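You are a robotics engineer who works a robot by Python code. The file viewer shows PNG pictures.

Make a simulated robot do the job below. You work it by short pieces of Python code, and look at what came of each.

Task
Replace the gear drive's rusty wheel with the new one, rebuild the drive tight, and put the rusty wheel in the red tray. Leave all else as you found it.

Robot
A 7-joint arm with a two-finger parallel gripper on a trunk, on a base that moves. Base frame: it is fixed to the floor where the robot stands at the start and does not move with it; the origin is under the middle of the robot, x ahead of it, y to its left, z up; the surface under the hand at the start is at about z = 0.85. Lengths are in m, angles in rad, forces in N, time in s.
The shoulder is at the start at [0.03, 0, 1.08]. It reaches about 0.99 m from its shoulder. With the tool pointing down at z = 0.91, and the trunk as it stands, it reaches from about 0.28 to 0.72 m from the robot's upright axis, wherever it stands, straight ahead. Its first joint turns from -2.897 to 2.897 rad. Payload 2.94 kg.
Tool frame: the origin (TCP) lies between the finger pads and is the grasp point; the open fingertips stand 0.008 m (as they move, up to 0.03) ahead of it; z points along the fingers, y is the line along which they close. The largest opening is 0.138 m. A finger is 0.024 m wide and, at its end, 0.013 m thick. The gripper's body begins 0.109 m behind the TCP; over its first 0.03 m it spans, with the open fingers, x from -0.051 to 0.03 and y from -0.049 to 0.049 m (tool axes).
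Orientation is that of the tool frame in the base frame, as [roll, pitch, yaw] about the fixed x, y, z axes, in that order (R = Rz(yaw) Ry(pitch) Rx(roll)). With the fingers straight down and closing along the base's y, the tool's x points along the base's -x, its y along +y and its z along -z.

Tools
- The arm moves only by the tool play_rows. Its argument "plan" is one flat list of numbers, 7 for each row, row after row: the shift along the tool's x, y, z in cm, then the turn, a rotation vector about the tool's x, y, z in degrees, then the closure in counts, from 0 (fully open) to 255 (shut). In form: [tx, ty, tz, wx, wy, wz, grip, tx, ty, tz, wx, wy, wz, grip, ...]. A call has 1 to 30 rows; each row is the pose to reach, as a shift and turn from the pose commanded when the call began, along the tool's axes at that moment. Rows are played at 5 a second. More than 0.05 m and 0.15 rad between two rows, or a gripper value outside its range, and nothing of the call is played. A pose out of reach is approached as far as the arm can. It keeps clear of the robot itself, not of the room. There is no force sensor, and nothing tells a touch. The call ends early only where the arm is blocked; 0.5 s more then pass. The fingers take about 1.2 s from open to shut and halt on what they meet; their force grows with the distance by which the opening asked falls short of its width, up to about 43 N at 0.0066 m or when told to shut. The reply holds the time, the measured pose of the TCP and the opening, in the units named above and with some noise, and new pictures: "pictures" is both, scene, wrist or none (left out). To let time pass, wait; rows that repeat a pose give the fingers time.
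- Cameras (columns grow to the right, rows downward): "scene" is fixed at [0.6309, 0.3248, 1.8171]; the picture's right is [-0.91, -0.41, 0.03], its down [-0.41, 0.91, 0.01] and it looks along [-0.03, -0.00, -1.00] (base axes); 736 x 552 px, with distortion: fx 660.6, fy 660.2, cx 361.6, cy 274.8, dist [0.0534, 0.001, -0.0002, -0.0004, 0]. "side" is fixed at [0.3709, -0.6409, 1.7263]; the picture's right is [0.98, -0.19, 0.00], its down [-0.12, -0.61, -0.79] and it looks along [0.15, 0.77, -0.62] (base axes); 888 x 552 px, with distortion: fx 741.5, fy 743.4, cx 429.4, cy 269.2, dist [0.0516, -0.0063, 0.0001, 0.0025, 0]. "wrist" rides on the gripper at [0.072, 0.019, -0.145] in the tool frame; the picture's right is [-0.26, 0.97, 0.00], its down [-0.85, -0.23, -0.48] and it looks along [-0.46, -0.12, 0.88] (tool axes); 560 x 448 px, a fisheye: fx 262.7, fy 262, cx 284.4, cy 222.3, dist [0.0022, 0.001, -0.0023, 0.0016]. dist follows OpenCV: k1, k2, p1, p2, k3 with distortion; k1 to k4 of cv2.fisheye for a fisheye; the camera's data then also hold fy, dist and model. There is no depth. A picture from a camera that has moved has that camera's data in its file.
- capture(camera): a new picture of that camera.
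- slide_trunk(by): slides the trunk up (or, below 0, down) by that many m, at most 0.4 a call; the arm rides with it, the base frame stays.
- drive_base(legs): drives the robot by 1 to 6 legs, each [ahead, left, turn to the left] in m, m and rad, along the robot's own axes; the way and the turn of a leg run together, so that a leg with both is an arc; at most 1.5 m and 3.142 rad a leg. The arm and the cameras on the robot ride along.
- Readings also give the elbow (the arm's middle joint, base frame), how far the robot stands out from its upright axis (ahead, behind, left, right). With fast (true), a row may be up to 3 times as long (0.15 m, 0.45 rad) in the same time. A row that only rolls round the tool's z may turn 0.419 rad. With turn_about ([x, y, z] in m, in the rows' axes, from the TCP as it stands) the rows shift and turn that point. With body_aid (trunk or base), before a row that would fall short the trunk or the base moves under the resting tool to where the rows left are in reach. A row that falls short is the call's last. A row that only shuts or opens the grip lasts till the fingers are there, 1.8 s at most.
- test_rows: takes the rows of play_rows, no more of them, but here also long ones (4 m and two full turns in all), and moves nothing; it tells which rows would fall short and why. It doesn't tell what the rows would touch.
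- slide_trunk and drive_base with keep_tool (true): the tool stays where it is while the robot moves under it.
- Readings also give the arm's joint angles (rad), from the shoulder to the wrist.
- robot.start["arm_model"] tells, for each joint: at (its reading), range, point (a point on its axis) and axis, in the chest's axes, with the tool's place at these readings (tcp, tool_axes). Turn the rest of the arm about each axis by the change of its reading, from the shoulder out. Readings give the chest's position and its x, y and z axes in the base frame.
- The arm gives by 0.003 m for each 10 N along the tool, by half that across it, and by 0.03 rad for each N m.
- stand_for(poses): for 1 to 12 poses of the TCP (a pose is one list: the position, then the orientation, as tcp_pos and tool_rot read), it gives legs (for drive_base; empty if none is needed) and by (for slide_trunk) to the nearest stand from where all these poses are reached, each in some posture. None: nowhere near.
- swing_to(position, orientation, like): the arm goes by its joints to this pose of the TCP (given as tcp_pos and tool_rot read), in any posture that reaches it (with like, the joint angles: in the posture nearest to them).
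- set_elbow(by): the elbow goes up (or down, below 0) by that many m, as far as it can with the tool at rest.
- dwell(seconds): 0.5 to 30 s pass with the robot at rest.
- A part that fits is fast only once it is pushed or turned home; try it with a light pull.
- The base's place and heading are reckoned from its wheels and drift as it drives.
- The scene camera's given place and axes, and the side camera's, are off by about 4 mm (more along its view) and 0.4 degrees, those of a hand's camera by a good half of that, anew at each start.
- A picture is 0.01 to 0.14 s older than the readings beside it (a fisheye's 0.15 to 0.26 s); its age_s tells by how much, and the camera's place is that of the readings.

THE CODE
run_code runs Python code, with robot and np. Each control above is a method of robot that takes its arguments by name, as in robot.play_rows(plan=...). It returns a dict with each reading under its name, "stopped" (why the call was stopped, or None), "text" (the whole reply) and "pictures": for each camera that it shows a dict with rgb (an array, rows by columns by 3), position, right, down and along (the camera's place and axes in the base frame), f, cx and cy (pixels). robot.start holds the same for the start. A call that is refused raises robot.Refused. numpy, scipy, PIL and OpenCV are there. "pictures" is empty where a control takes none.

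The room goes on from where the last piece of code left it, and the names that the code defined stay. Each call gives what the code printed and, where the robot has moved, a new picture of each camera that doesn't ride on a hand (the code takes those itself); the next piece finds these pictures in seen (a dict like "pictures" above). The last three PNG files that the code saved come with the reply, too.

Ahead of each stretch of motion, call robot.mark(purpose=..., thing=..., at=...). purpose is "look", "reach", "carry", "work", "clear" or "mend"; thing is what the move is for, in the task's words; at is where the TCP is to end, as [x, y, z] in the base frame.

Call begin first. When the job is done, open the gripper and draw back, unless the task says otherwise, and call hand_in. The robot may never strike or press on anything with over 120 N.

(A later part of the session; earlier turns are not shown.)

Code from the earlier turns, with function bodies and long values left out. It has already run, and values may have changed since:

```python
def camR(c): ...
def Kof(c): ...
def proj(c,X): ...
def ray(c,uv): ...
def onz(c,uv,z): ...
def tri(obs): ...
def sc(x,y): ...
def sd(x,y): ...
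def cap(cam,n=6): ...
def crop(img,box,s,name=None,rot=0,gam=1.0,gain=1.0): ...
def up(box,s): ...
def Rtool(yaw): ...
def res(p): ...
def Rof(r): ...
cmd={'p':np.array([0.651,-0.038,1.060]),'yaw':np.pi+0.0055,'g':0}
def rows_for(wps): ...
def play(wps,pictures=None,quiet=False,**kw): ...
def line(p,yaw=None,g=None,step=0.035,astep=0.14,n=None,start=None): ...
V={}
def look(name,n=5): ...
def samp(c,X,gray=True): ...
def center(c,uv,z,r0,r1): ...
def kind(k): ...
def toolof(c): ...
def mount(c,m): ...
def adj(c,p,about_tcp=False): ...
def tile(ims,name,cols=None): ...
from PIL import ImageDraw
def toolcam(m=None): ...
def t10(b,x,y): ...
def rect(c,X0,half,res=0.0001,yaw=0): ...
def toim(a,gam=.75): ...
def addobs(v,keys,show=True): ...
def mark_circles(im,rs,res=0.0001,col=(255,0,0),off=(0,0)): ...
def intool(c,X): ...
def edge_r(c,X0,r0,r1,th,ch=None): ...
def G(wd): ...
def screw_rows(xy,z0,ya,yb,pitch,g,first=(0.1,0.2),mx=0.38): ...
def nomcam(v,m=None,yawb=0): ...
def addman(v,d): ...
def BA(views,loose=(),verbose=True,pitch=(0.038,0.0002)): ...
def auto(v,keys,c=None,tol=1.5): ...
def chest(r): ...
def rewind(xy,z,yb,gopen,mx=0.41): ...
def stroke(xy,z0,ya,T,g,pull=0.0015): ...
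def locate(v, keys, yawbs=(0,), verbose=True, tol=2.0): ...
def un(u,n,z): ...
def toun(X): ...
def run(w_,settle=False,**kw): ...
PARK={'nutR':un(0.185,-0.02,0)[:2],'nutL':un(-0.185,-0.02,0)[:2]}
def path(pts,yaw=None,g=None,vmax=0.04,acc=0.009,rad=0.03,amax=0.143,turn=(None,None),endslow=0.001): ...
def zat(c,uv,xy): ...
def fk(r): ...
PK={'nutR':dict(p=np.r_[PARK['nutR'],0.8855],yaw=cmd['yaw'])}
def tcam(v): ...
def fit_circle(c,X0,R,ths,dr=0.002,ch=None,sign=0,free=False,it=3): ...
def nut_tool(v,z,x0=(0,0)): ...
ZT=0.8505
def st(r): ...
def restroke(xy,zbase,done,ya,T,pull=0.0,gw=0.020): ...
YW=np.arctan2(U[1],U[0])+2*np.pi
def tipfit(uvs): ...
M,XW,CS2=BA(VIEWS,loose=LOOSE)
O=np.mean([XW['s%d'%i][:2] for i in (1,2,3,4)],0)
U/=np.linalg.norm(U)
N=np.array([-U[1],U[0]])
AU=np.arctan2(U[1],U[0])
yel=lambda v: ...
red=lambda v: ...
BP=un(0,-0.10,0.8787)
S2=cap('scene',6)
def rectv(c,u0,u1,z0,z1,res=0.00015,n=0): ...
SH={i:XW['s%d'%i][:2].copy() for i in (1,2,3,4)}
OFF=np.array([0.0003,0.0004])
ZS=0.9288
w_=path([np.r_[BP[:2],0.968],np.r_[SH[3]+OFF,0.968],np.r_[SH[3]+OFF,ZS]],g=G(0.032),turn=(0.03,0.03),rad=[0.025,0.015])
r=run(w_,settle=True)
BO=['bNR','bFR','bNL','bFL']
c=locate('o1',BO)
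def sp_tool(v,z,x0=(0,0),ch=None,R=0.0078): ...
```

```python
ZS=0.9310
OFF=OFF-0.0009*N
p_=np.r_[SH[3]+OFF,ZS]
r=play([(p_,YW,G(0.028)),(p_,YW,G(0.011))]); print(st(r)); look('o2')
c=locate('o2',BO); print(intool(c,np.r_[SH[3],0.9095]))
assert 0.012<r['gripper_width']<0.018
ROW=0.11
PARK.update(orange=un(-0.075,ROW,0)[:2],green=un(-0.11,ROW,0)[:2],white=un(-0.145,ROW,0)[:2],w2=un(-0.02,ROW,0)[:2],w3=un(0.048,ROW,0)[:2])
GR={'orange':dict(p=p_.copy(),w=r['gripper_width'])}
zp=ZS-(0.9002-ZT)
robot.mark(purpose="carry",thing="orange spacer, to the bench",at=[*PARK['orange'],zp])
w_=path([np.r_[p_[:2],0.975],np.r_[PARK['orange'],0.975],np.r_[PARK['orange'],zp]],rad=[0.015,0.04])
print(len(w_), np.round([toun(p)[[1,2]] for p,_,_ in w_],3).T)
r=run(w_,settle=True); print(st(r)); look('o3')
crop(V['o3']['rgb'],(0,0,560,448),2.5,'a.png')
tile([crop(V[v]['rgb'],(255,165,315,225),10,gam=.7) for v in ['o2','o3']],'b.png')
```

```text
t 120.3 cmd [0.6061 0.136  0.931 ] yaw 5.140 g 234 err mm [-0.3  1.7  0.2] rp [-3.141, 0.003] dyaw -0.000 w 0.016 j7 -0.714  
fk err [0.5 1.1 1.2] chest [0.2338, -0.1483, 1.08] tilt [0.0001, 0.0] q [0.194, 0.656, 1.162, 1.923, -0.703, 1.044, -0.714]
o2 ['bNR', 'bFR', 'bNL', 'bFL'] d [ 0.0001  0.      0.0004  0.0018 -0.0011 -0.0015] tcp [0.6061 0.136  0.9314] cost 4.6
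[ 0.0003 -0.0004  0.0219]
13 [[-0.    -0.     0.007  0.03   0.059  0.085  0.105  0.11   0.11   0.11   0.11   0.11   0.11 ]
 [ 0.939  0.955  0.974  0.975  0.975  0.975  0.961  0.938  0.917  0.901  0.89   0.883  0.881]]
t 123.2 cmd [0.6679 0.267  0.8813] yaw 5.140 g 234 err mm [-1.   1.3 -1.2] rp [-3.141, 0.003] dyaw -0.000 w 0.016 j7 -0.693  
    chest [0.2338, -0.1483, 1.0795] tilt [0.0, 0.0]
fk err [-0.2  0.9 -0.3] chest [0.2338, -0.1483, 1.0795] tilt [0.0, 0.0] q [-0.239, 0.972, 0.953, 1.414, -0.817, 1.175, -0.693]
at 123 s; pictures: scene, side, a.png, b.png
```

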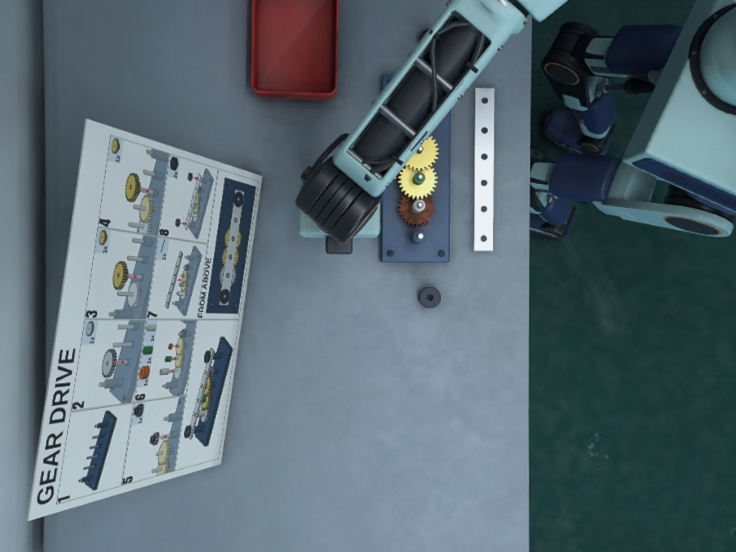

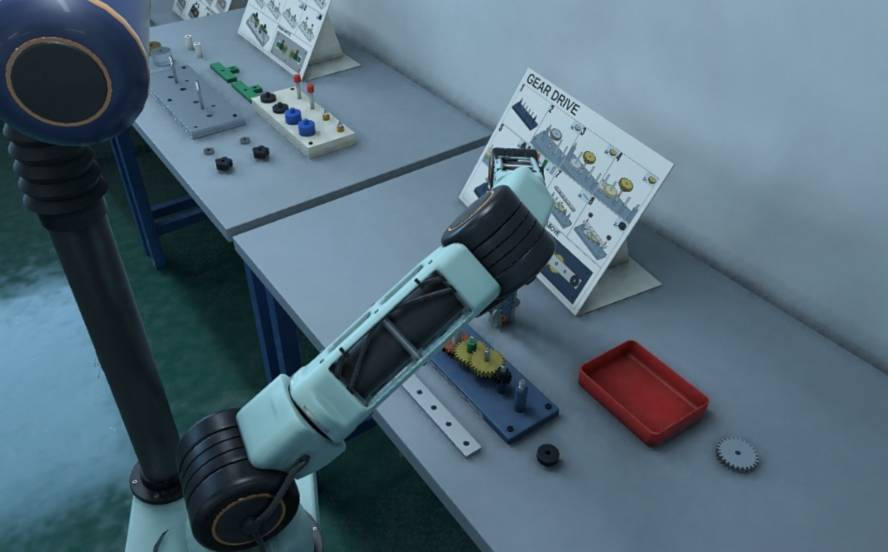

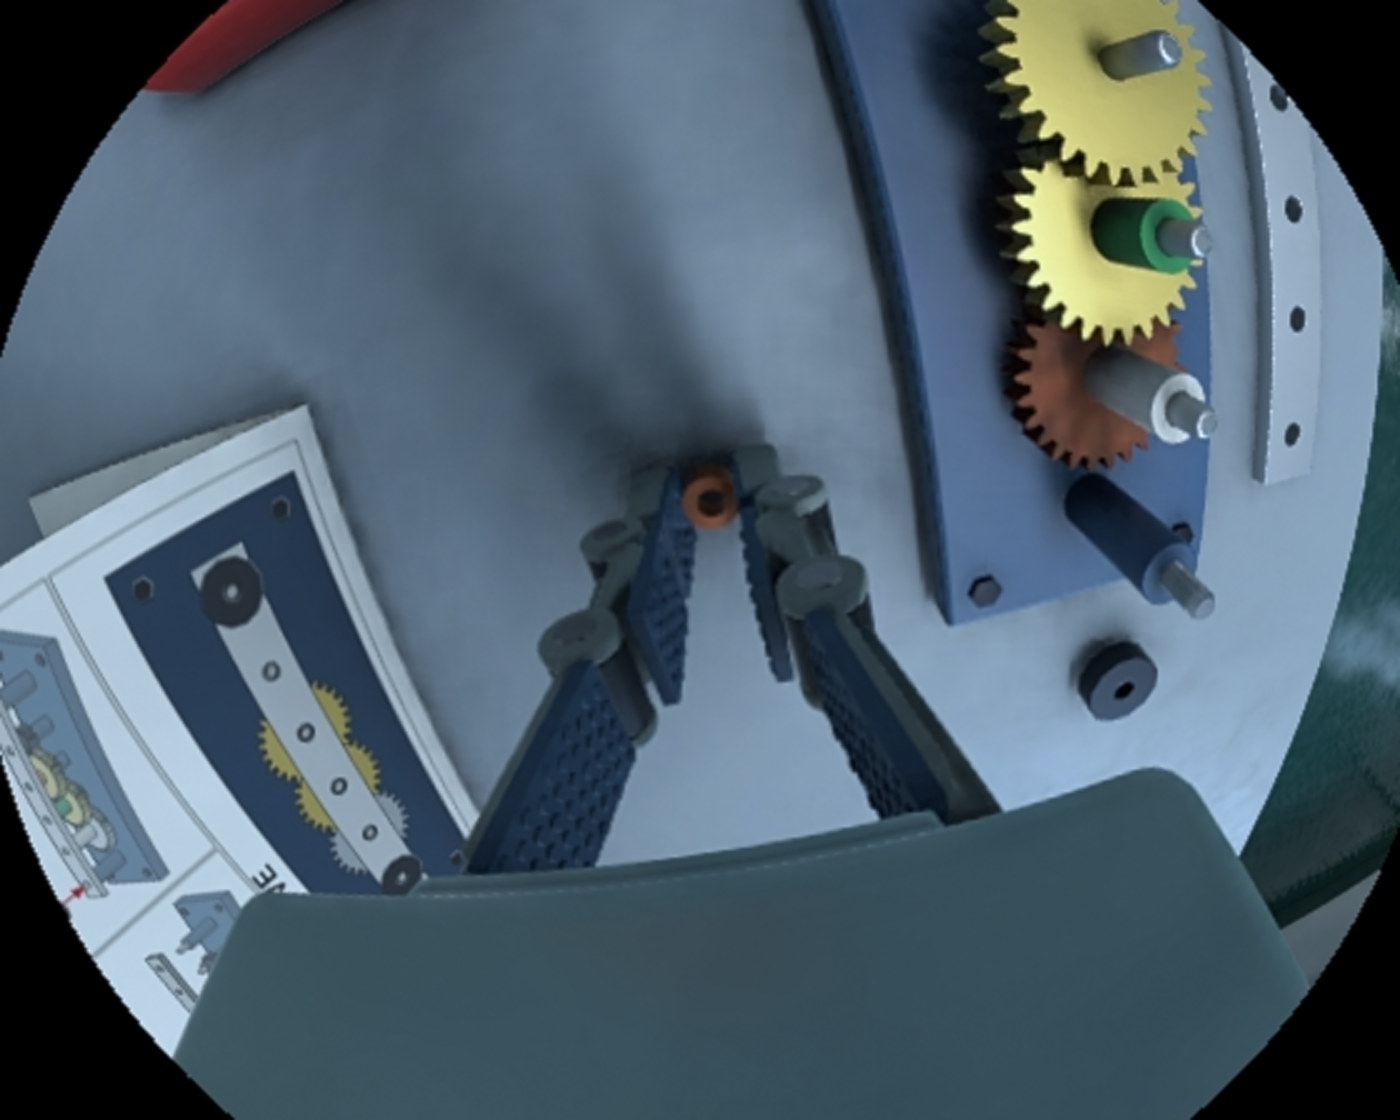

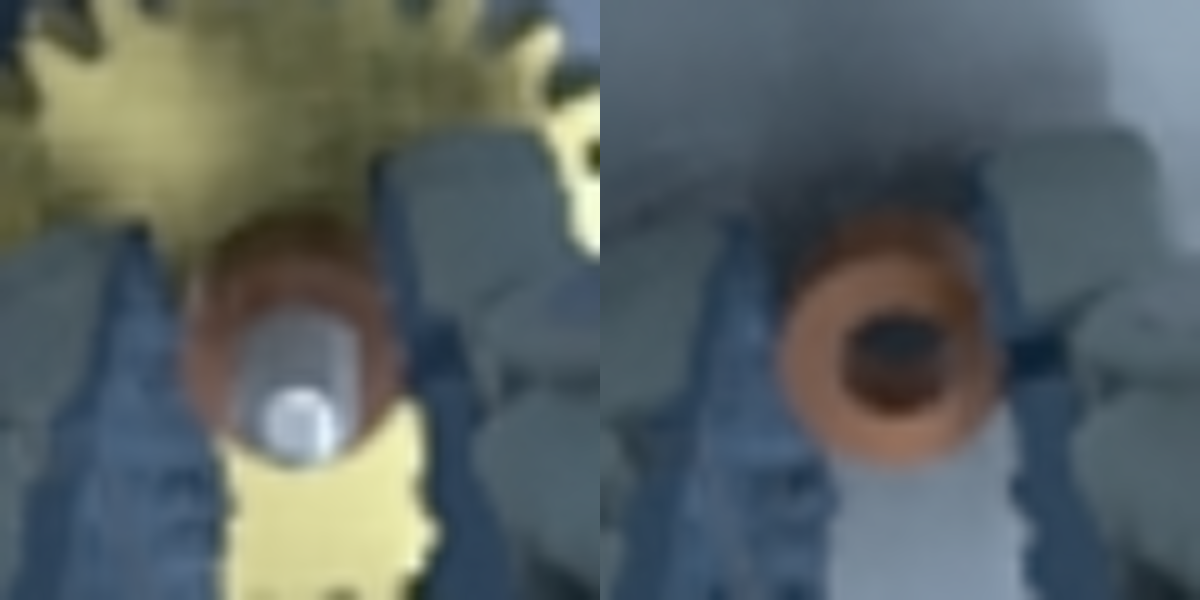

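```python
def release(name,thing,wopen,dz=0.0):
    p_=cmd['p']+[0,0,dz]; PK[name]=dict(p=p_.copy(),yaw=cmd['yaw'])
    robot.mark(purpose="clear",thing=thing,at=(p_+[0,0,0.05]).tolist())
    w_=([(p_,cmd['yaw'],cmd['g'])] if dz else [])+[(p_,cmd['yaw'],G(wopen))]
    r=play(w_); look(name+'_rel',3); return r
def goto(xy,z,zc=0.972,yaw=None,g=None,rad=(0.02,0.02),turn=(0.03,0.02),settle=True,**kw):
    w_=path([np.r_[cmd['p'][:2],zc],np.r_[xy,zc],np.r_[xy,z]],yaw=yaw,g=g,rad=list(rad),turn=turn,**kw)
    r=run(w_,settle=settle); print(st(r)); return r
release('orange','orange spacer',0.030)
robot.mark(purpose="reach",thing="green spacer",at=[*(SH[2]+OFF),ZS])
r=goto(SH[2]+OFF,ZS+0.0003); look('gr1')
c=locate('gr1',BO); print(intool(c,np.r_[SH[2],0.9095]))
crop(V['gr1']['rgb'],(160,0,400,340),3.5,'a.png',gam=.8)
mark_circles(toim(rect(c,np.r_[SH[2],0.9095],0.03,0.0001,AU)),[0.008]).save('b.png')
```

```text
t 124.0 cmd [0.6679 0.267  0.8813] yaw 5.140 g 199 err mm [-0.8  1.1 -0.7] rp [-3.141, 0.003] dyaw -0.000 w 0.03 j7 -0.693  
t 126.7 cmd [0.5904 0.1705 0.9313] yaw 5.140 g 199 err mm [-1.4  0.8 -0.6] rp [-3.141, 0.003] dyaw -0.000 w 0.03 j7 -0.648  
    chest [0.2338, -0.1483, 1.0802] tilt [0.0, 0.0]
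fk err [-0.1  1.3  0.2] chest [0.2338, -0.1483, 1.0802] tilt [0.0, 0.0] q [0.075, 0.668, 1.127, 1.883, -0.698, 1.052, -0.648]
gr1 ['bFR', 'bFL'] d [-0.     -0.0003  0.0018 -0.     -0.     -0.0033] tcp [0.5904 0.1702 0.9331] cost 0.1
[-0.     -0.0006  0.0236]
at 127 s; pictures: scene, side, a.png, b.png
```

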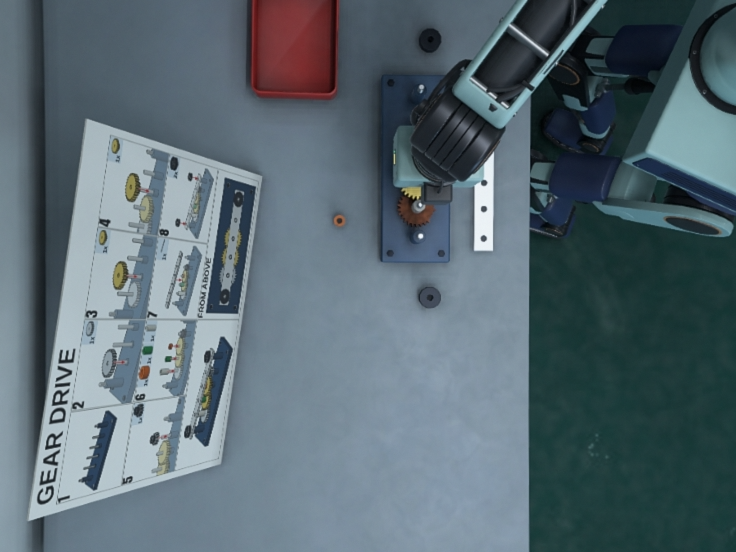

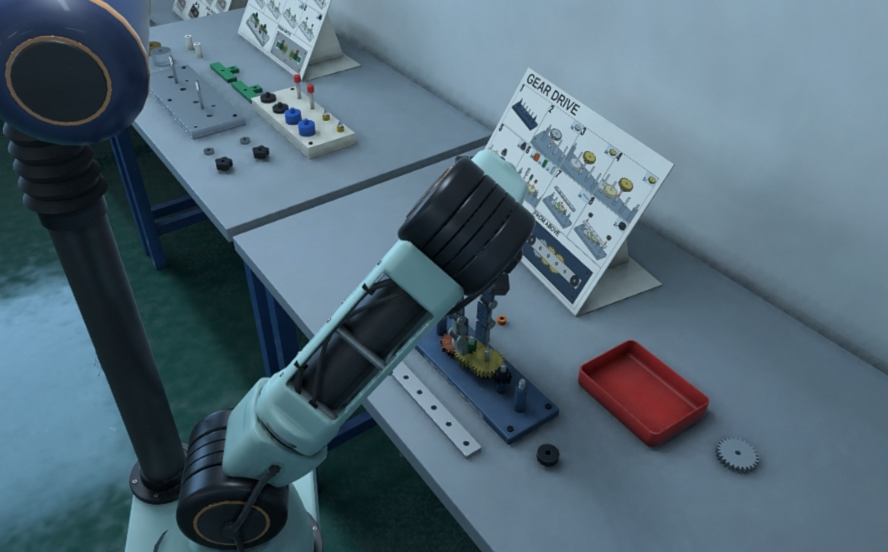

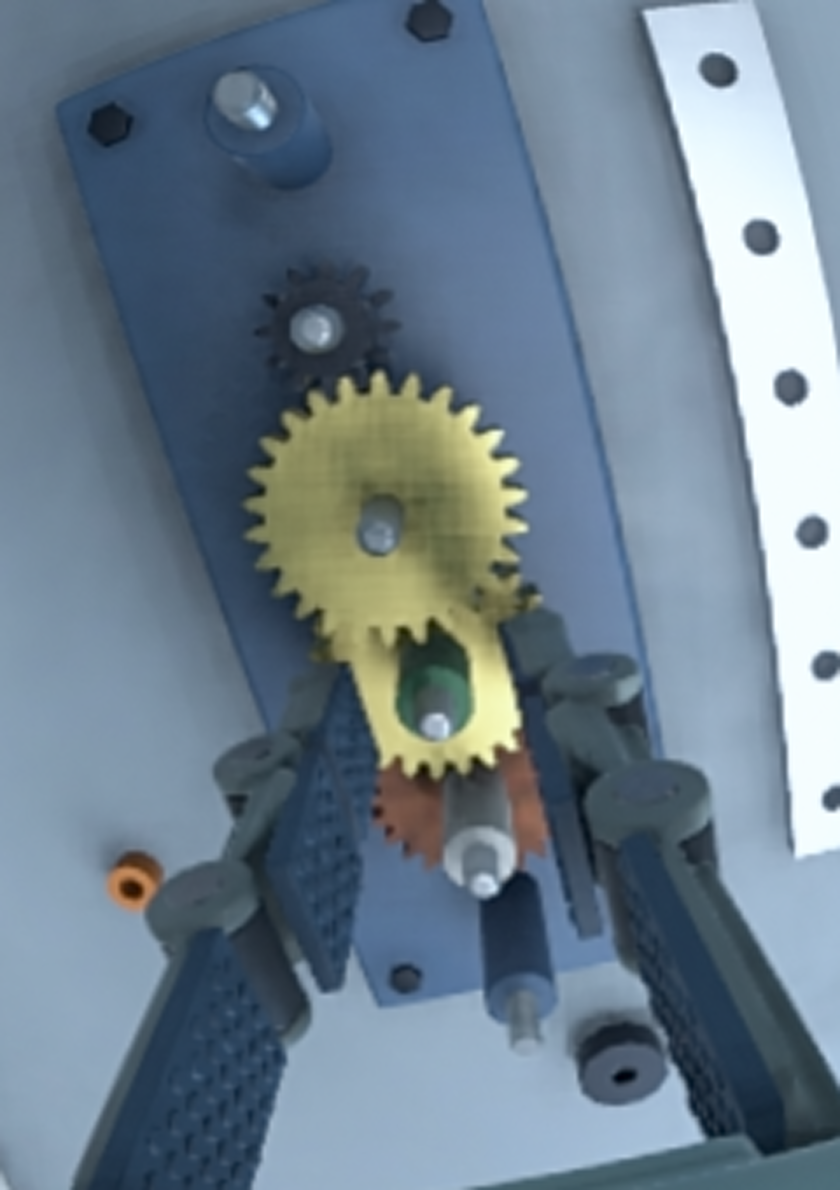

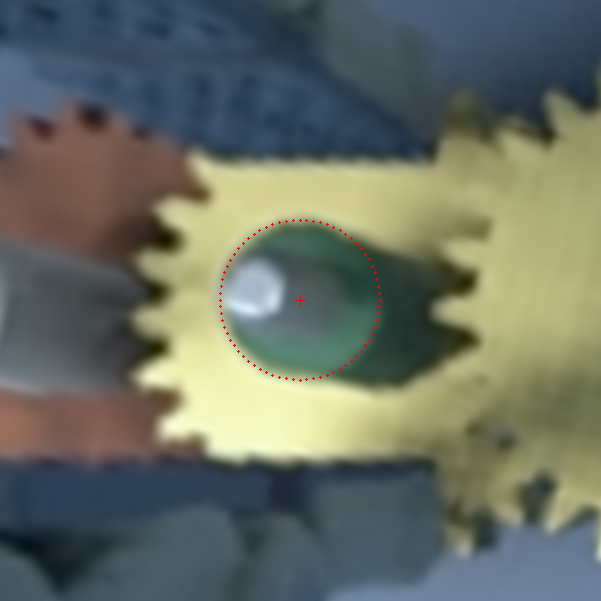

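```python
OFF=OFF+0.0005*N
p_=np.r_[SH[2]+OFF,ZS]
r=play([(p_,YW,G(0.026)),(p_,YW,G(0.011))]); print(st(r)); look('gr2')
assert 0.012<r['gripper_width']<0.018
GR['green']=dict(p=p_.copy(),w=r['gripper_width'])
zp=ZS-(0.8892-ZT)-0.0003
robot.mark(purpose="carry",thing="green spacer, to the bench",at=[*PARK['green'],zp])
r=goto(PARK['green'],zp,zc=0.988,rad=(0.015,0.04)); look('gr3')
tile([crop(V[v]['rgb'],(255,165,315,225),10,gam=.7) for v in ['gr2','gr3']],'b.png')
```

```text
t 127.9 cmd [0.5909 0.1707 0.931 ] yaw 5.140 g 234 err mm [ 0.   0.6 -0.8] rp [3.14, 0.003] dyaw -0.000 w 0.016 j7 -0.649  
fk err [-0.3  1.5  0.5] chest [0.2337, -0.1484, 1.0802] tilt [-0.0001, 0.0] q [0.073, 0.67, 1.126, 1.88, -0.698, 1.054, -0.649]
t 130.9 cmd [0.6534 0.2989 0.892 ] yaw 5.140 g 234 err mm [-1.6  3.  -1.7] rp [3.14, 0.003] dyaw -0.000 w 0.016 j7 -0.667  
    chest [0.2338, -0.1483, 1.0798] tilt [0.0, 0.0]
fk err [ 0.4  1.6 -0.1] chest [0.2338, -0.1483, 1.0798] tilt [0.0, 0.0] q [-0.321, 0.99, 0.955, 1.333, -0.81, 1.223, -0.667]
at 131 s; pictures: scene, side, b.png
```

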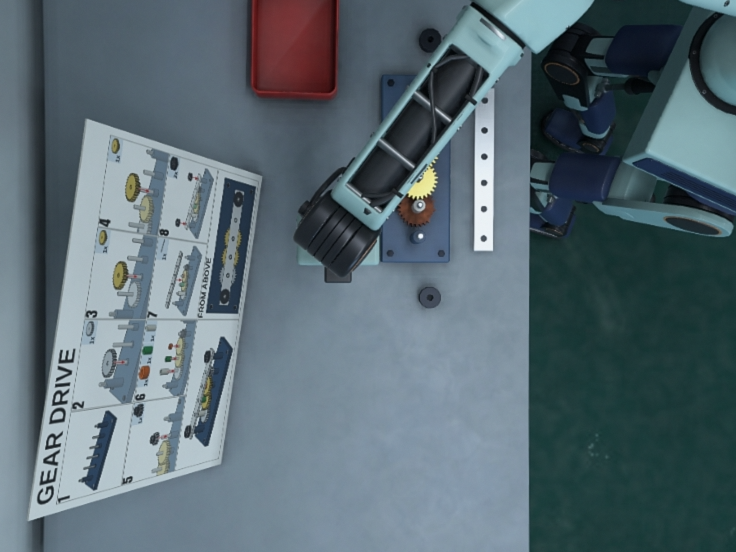

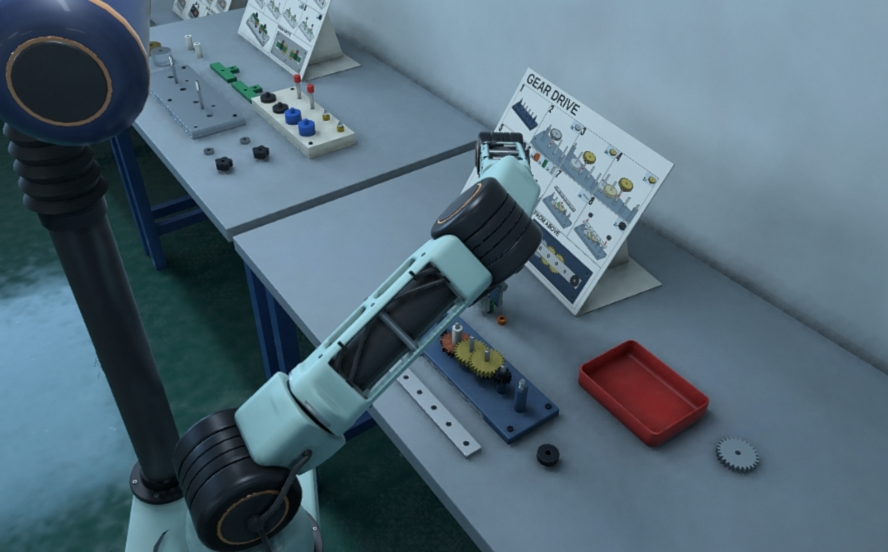

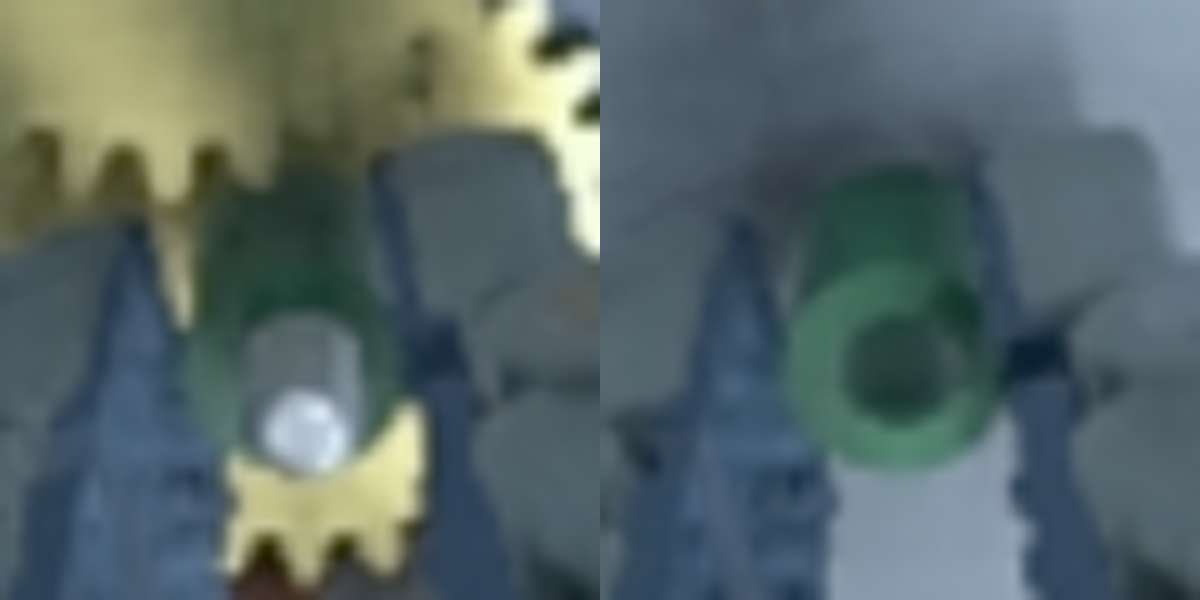

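```python
r=play([(cmd['p']-[0,0,0.0012],YW,cmd['g'])]); print(st(r))
```

```text
t 131.5 cmd [0.6534 0.2989 0.8908] yaw 5.140 g 234 err mm [ 0.5 -0.4 -0.8] rp [3.14, 0.003] dyaw -0.000 w 0.016 j7 -0.668  
fk err [ 0.6  0.1 -0.3] chest [0.2338, -0.1484, 1.0798] tilt [0.0, -0.0001] q [-0.319, 0.99, 0.953, 1.337, -0.81, 1.22, -0.668]
at 131 s; pictures: scene, side
```

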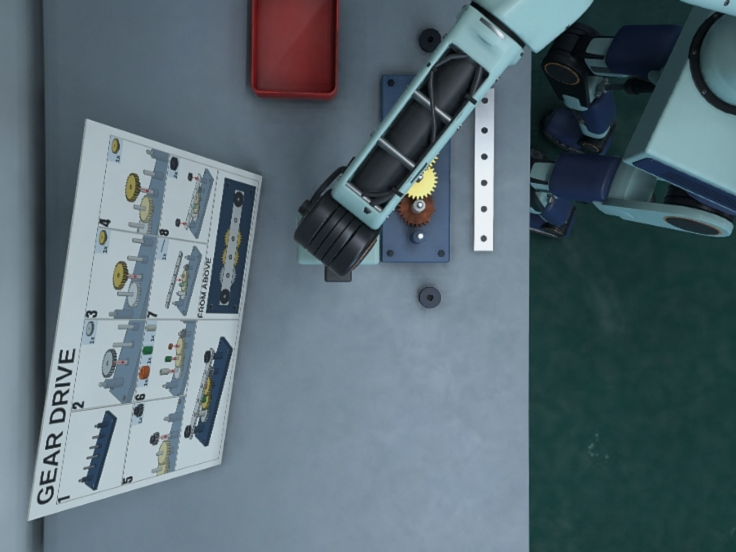

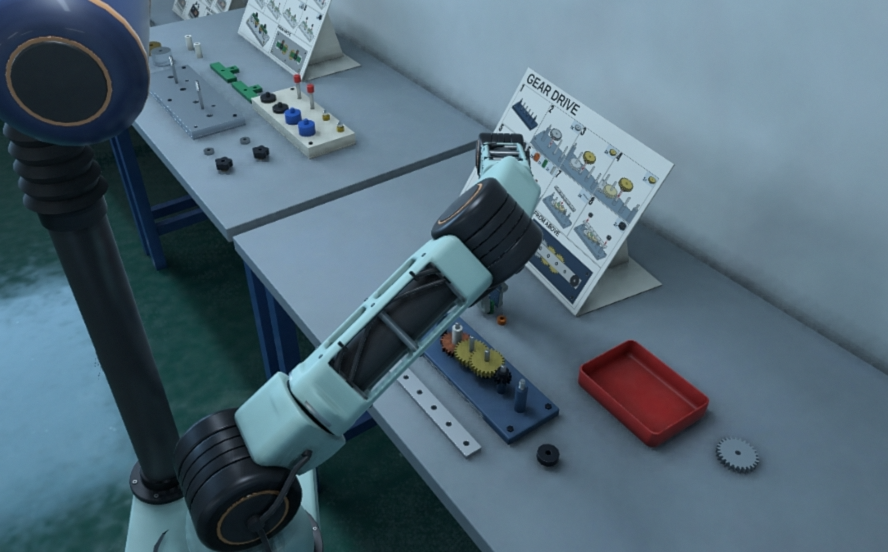

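```python
look('gr4',3)
release('green','green spacer',0.030)
ZW=0.924
robot.mark(purpose="reach",thing="white spacer",at=[*(SH[1]+OFF),ZW])
r=goto(SH[1]+OFF,ZW); look('wh1')
XW['t4']=np.r_[SH[4],0.920]
c=locate('wh1',BO); print(intool(c,np.r_[SH[1],0.9095]))
crop(V['wh1']['rgb'],(160,0,400,340),3.5,'a.png',gam=.8)
tile([crop(V[v]['rgb'],(255,165,315,225),10,gam=.7) for v in ['gr4','green_rel']]+[mark_circles(toim(rect(c,np.r_[SH[1],0.9095],0.03,0.0001,AU)),[0.008])],'b.png')
```

```text
t 132.0 cmd [0.6534 0.2989 0.8908] yaw 5.140 g 199 err mm [ 0.5 -0.5 -0.8] rp [3.14, 0.003] dyaw -0.000 w 0.0298 j7 -0.668  
t 134.7 cmd [0.5752 0.2052 0.924 ] yaw 5.140 g 199 err mm [-0.2 -0.2 -0.4] rp [3.14, 0.003] dyaw -0.000 w 0.0298 j7 -0.571  
    chest [0.2338, -0.1483, 1.0802] tilt [0.0001, 0.0]
fk err [ 0.1  0.4 -0. ] chest [0.2338, -0.1483, 1.0802] tilt [0.0001, 0.0] q [-0.038, 0.71, 1.1, 1.836, -0.723, 1.065, -0.571]
wh1 ['bFL'] d [-0.0002  0.0006  0.0018  0.0001  0.      0.0035] tcp [0.575  0.2058 0.9258] cost 0.2
[0.0008 0.0001 0.0163]
at 135 s; pictures: scene, side, a.png, b.png
```

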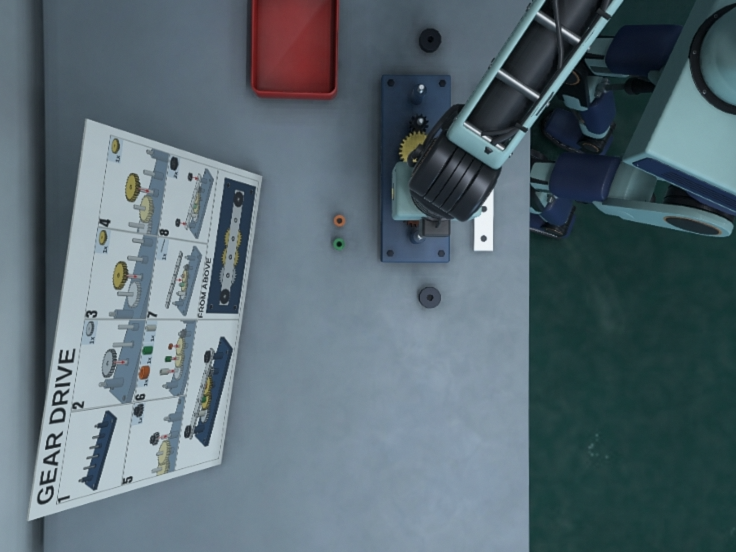

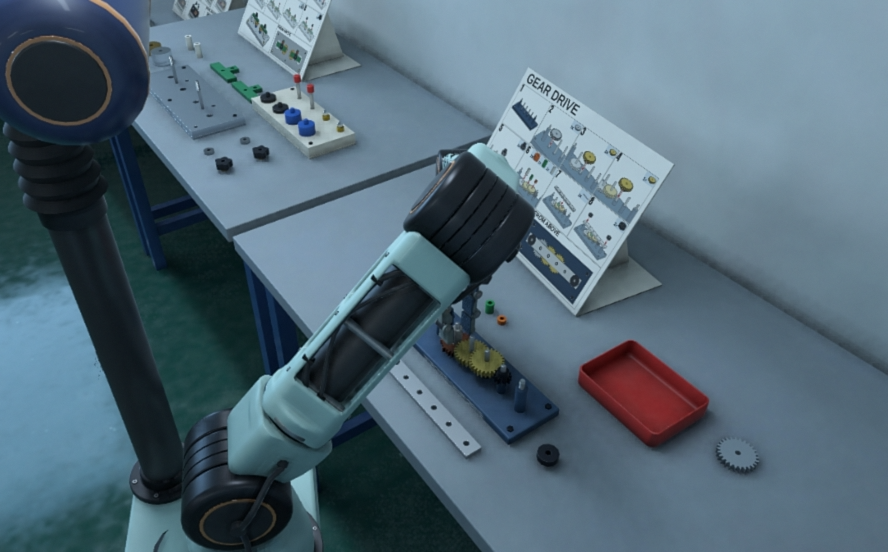

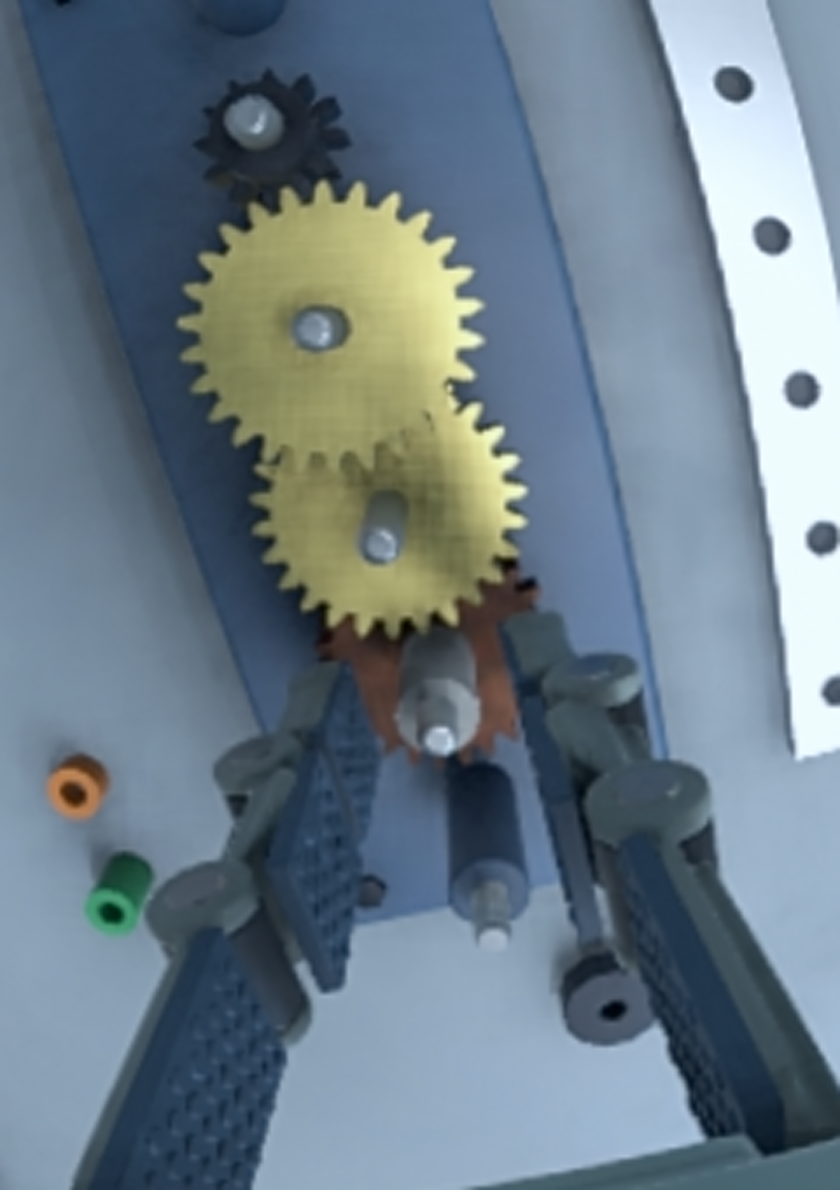

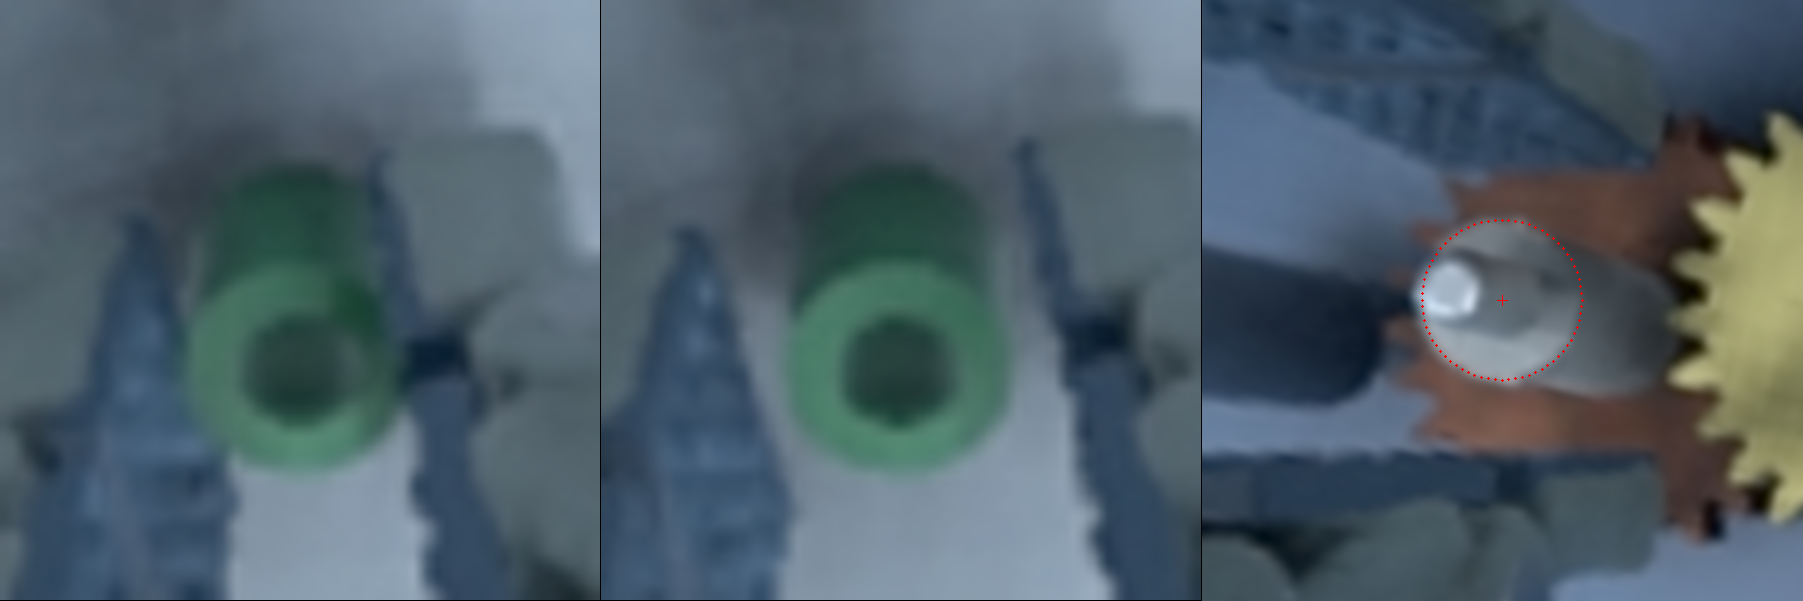

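```python
ZE=0.8490
p_=np.r_[SH[1]+OFF,ZW]
r=play([(p_,YW,G(0.011))]); print(st(r)); look('wh2')
assert 0.012<r['gripper_width']<0.018
GR['white']=dict(p=p_.copy(),w=r['gripper_width'])
zp=ZW-(0.8782-ZE)
robot.mark(purpose="carry",thing="white spacer, to the bench",at=[*PARK['white'],zp])
r=goto(PARK['white'],zp,zc=0.993,rad=(0.015,0.04)); look('wh3')
tile([crop(V[v]['rgb'],(255,165,315,225),10,gam=.7) for v in ['wh2','wh3']],'b.png')
```

```text
t 135.6 cmd [0.5752 0.2052 0.924 ] yaw 5.140 g 234 err mm [-0.2 -0.2 -0.4] rp [3.14, 0.003] dyaw -0.000 w 0.0159 j7 -0.569  
fk err [0.1 0.4 0. ] chest [0.2338, -0.1483, 1.0802] tilt [0.0, 0.0] q [-0.038, 0.71, 1.1, 1.836, -0.723, 1.065, -0.569]
t 138.5 cmd [0.639  0.3307 0.8948] yaw 5.140 g 234 err mm [-0.9  0.6 -1. ] rp [3.14, 0.003] dyaw -0.000 w 0.0159 j7 -0.637  
    chest [0.2333, -0.149, 1.0796] tilt [0.0, 0.0]
fk err [-1.6  0.3 -0.6] chest [0.2333, -0.149, 1.0796] tilt [0.0, 0.0] q [-0.401, 1.023, 0.96, 1.255, -0.82, 1.262, -0.637]
at 139 s; pictures: scene, side, b.png
```

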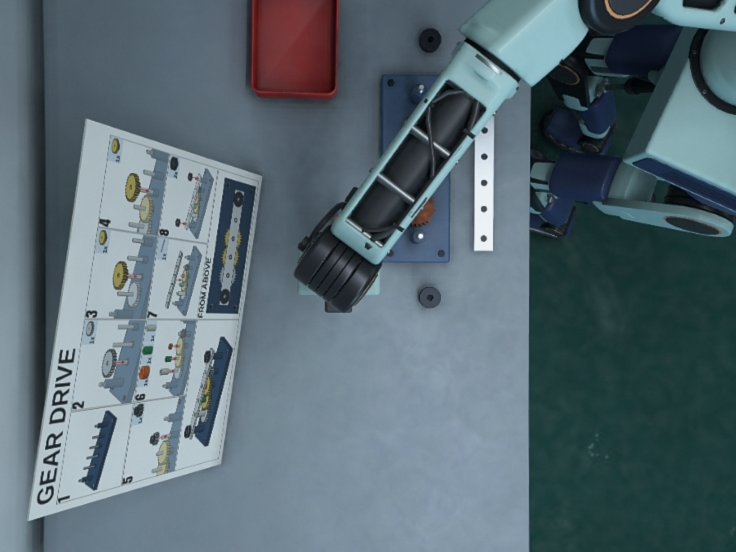

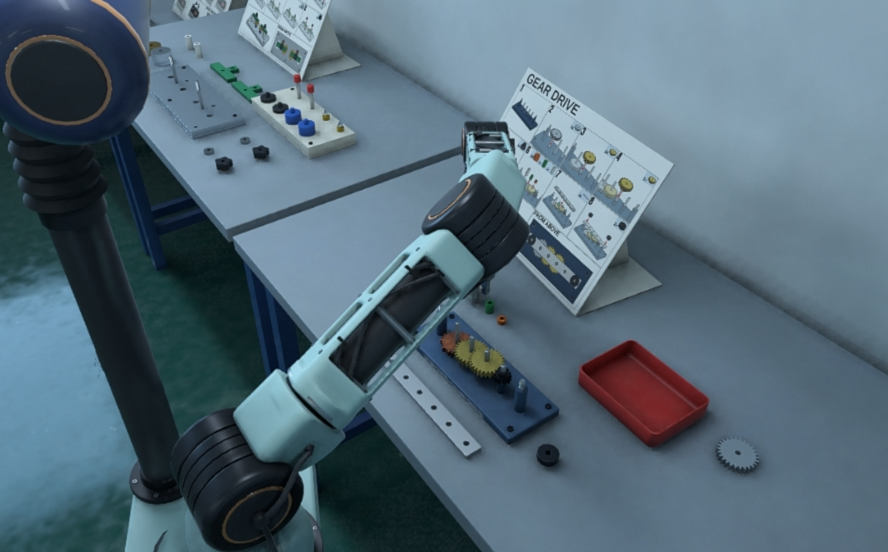

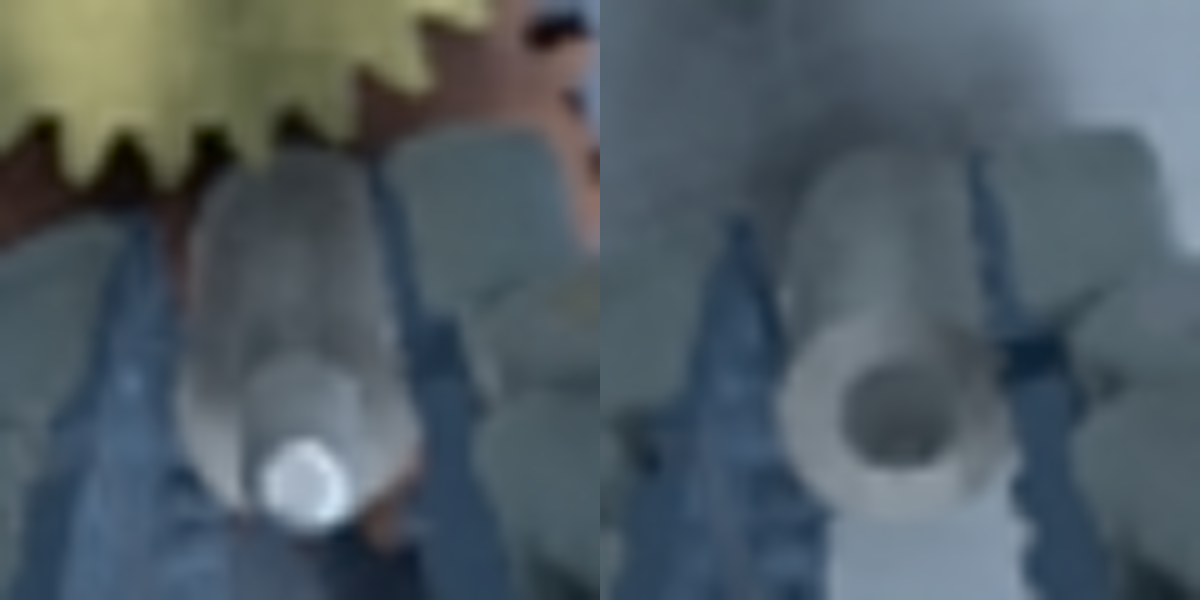

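```python
release('white','white spacer',0.030,dz=-0.0006)
Z3=0.9178
robot.mark(purpose="reach",thing="top yellow wheel",at=[*(SH[3]+OFF),Z3])
r=goto(SH[3]+OFF,Z3,g=G(0.072),turn=(0.05,0.05)); look('y31')
c=locate('y31',BO); print(intool(c,np.r_[SH[3],0.900]))
crop(V['y31']['rgb'],(160,0,400,340),3.5,'a.png',gam=.8)
tile([crop(V[v]['rgb'],(255,165,315,225),10,gam=.7) for v in ['wh3','white_rel']],'b.png')
mark_circles(toim(rect(c,np.r_[SH[3],0.900],0.05,0.0001,AU)),[0.028]).save('c.png')
```

```text
t 139.2 cmd [0.639  0.3307 0.8942] yaw 5.140 g 199 err mm [-0.2  0.3 -1.3] rp [3.14, 0.003] dyaw -0.000 w 0.0299 j7 -0.635  
t 142.5 cmd [0.6065 0.1362 0.9178] yaw 5.140 g 121 err mm [-2.5 -0.6  1.1] rp [-3.14, -0.002] dyaw -0.002 w 0.0716 j7 -0.689  
    chest [0.2337, -0.1498, 1.0792] tilt [0.0002, -0.0001]
fk err [-0.6 -1.4 -1. ] chest [0.2337, -0.1498, 1.0792] tilt [0.0002, -0.0001] q [0.178, 0.677, 1.14, 1.939, -0.735, 1.019, -0.689]
y31 ['bNR', 'bFR', 'bNL', 'bFL'] d [-0.0005 -0.0002 -0.0001 -0.0002  0.0002 -0.0024] tcp [0.6061 0.136  0.9177] cost 0.4
[ 0.0003 -0.0005  0.0177]
at 142 s; pictures: scene, side, a.png, b.png, c.png
```

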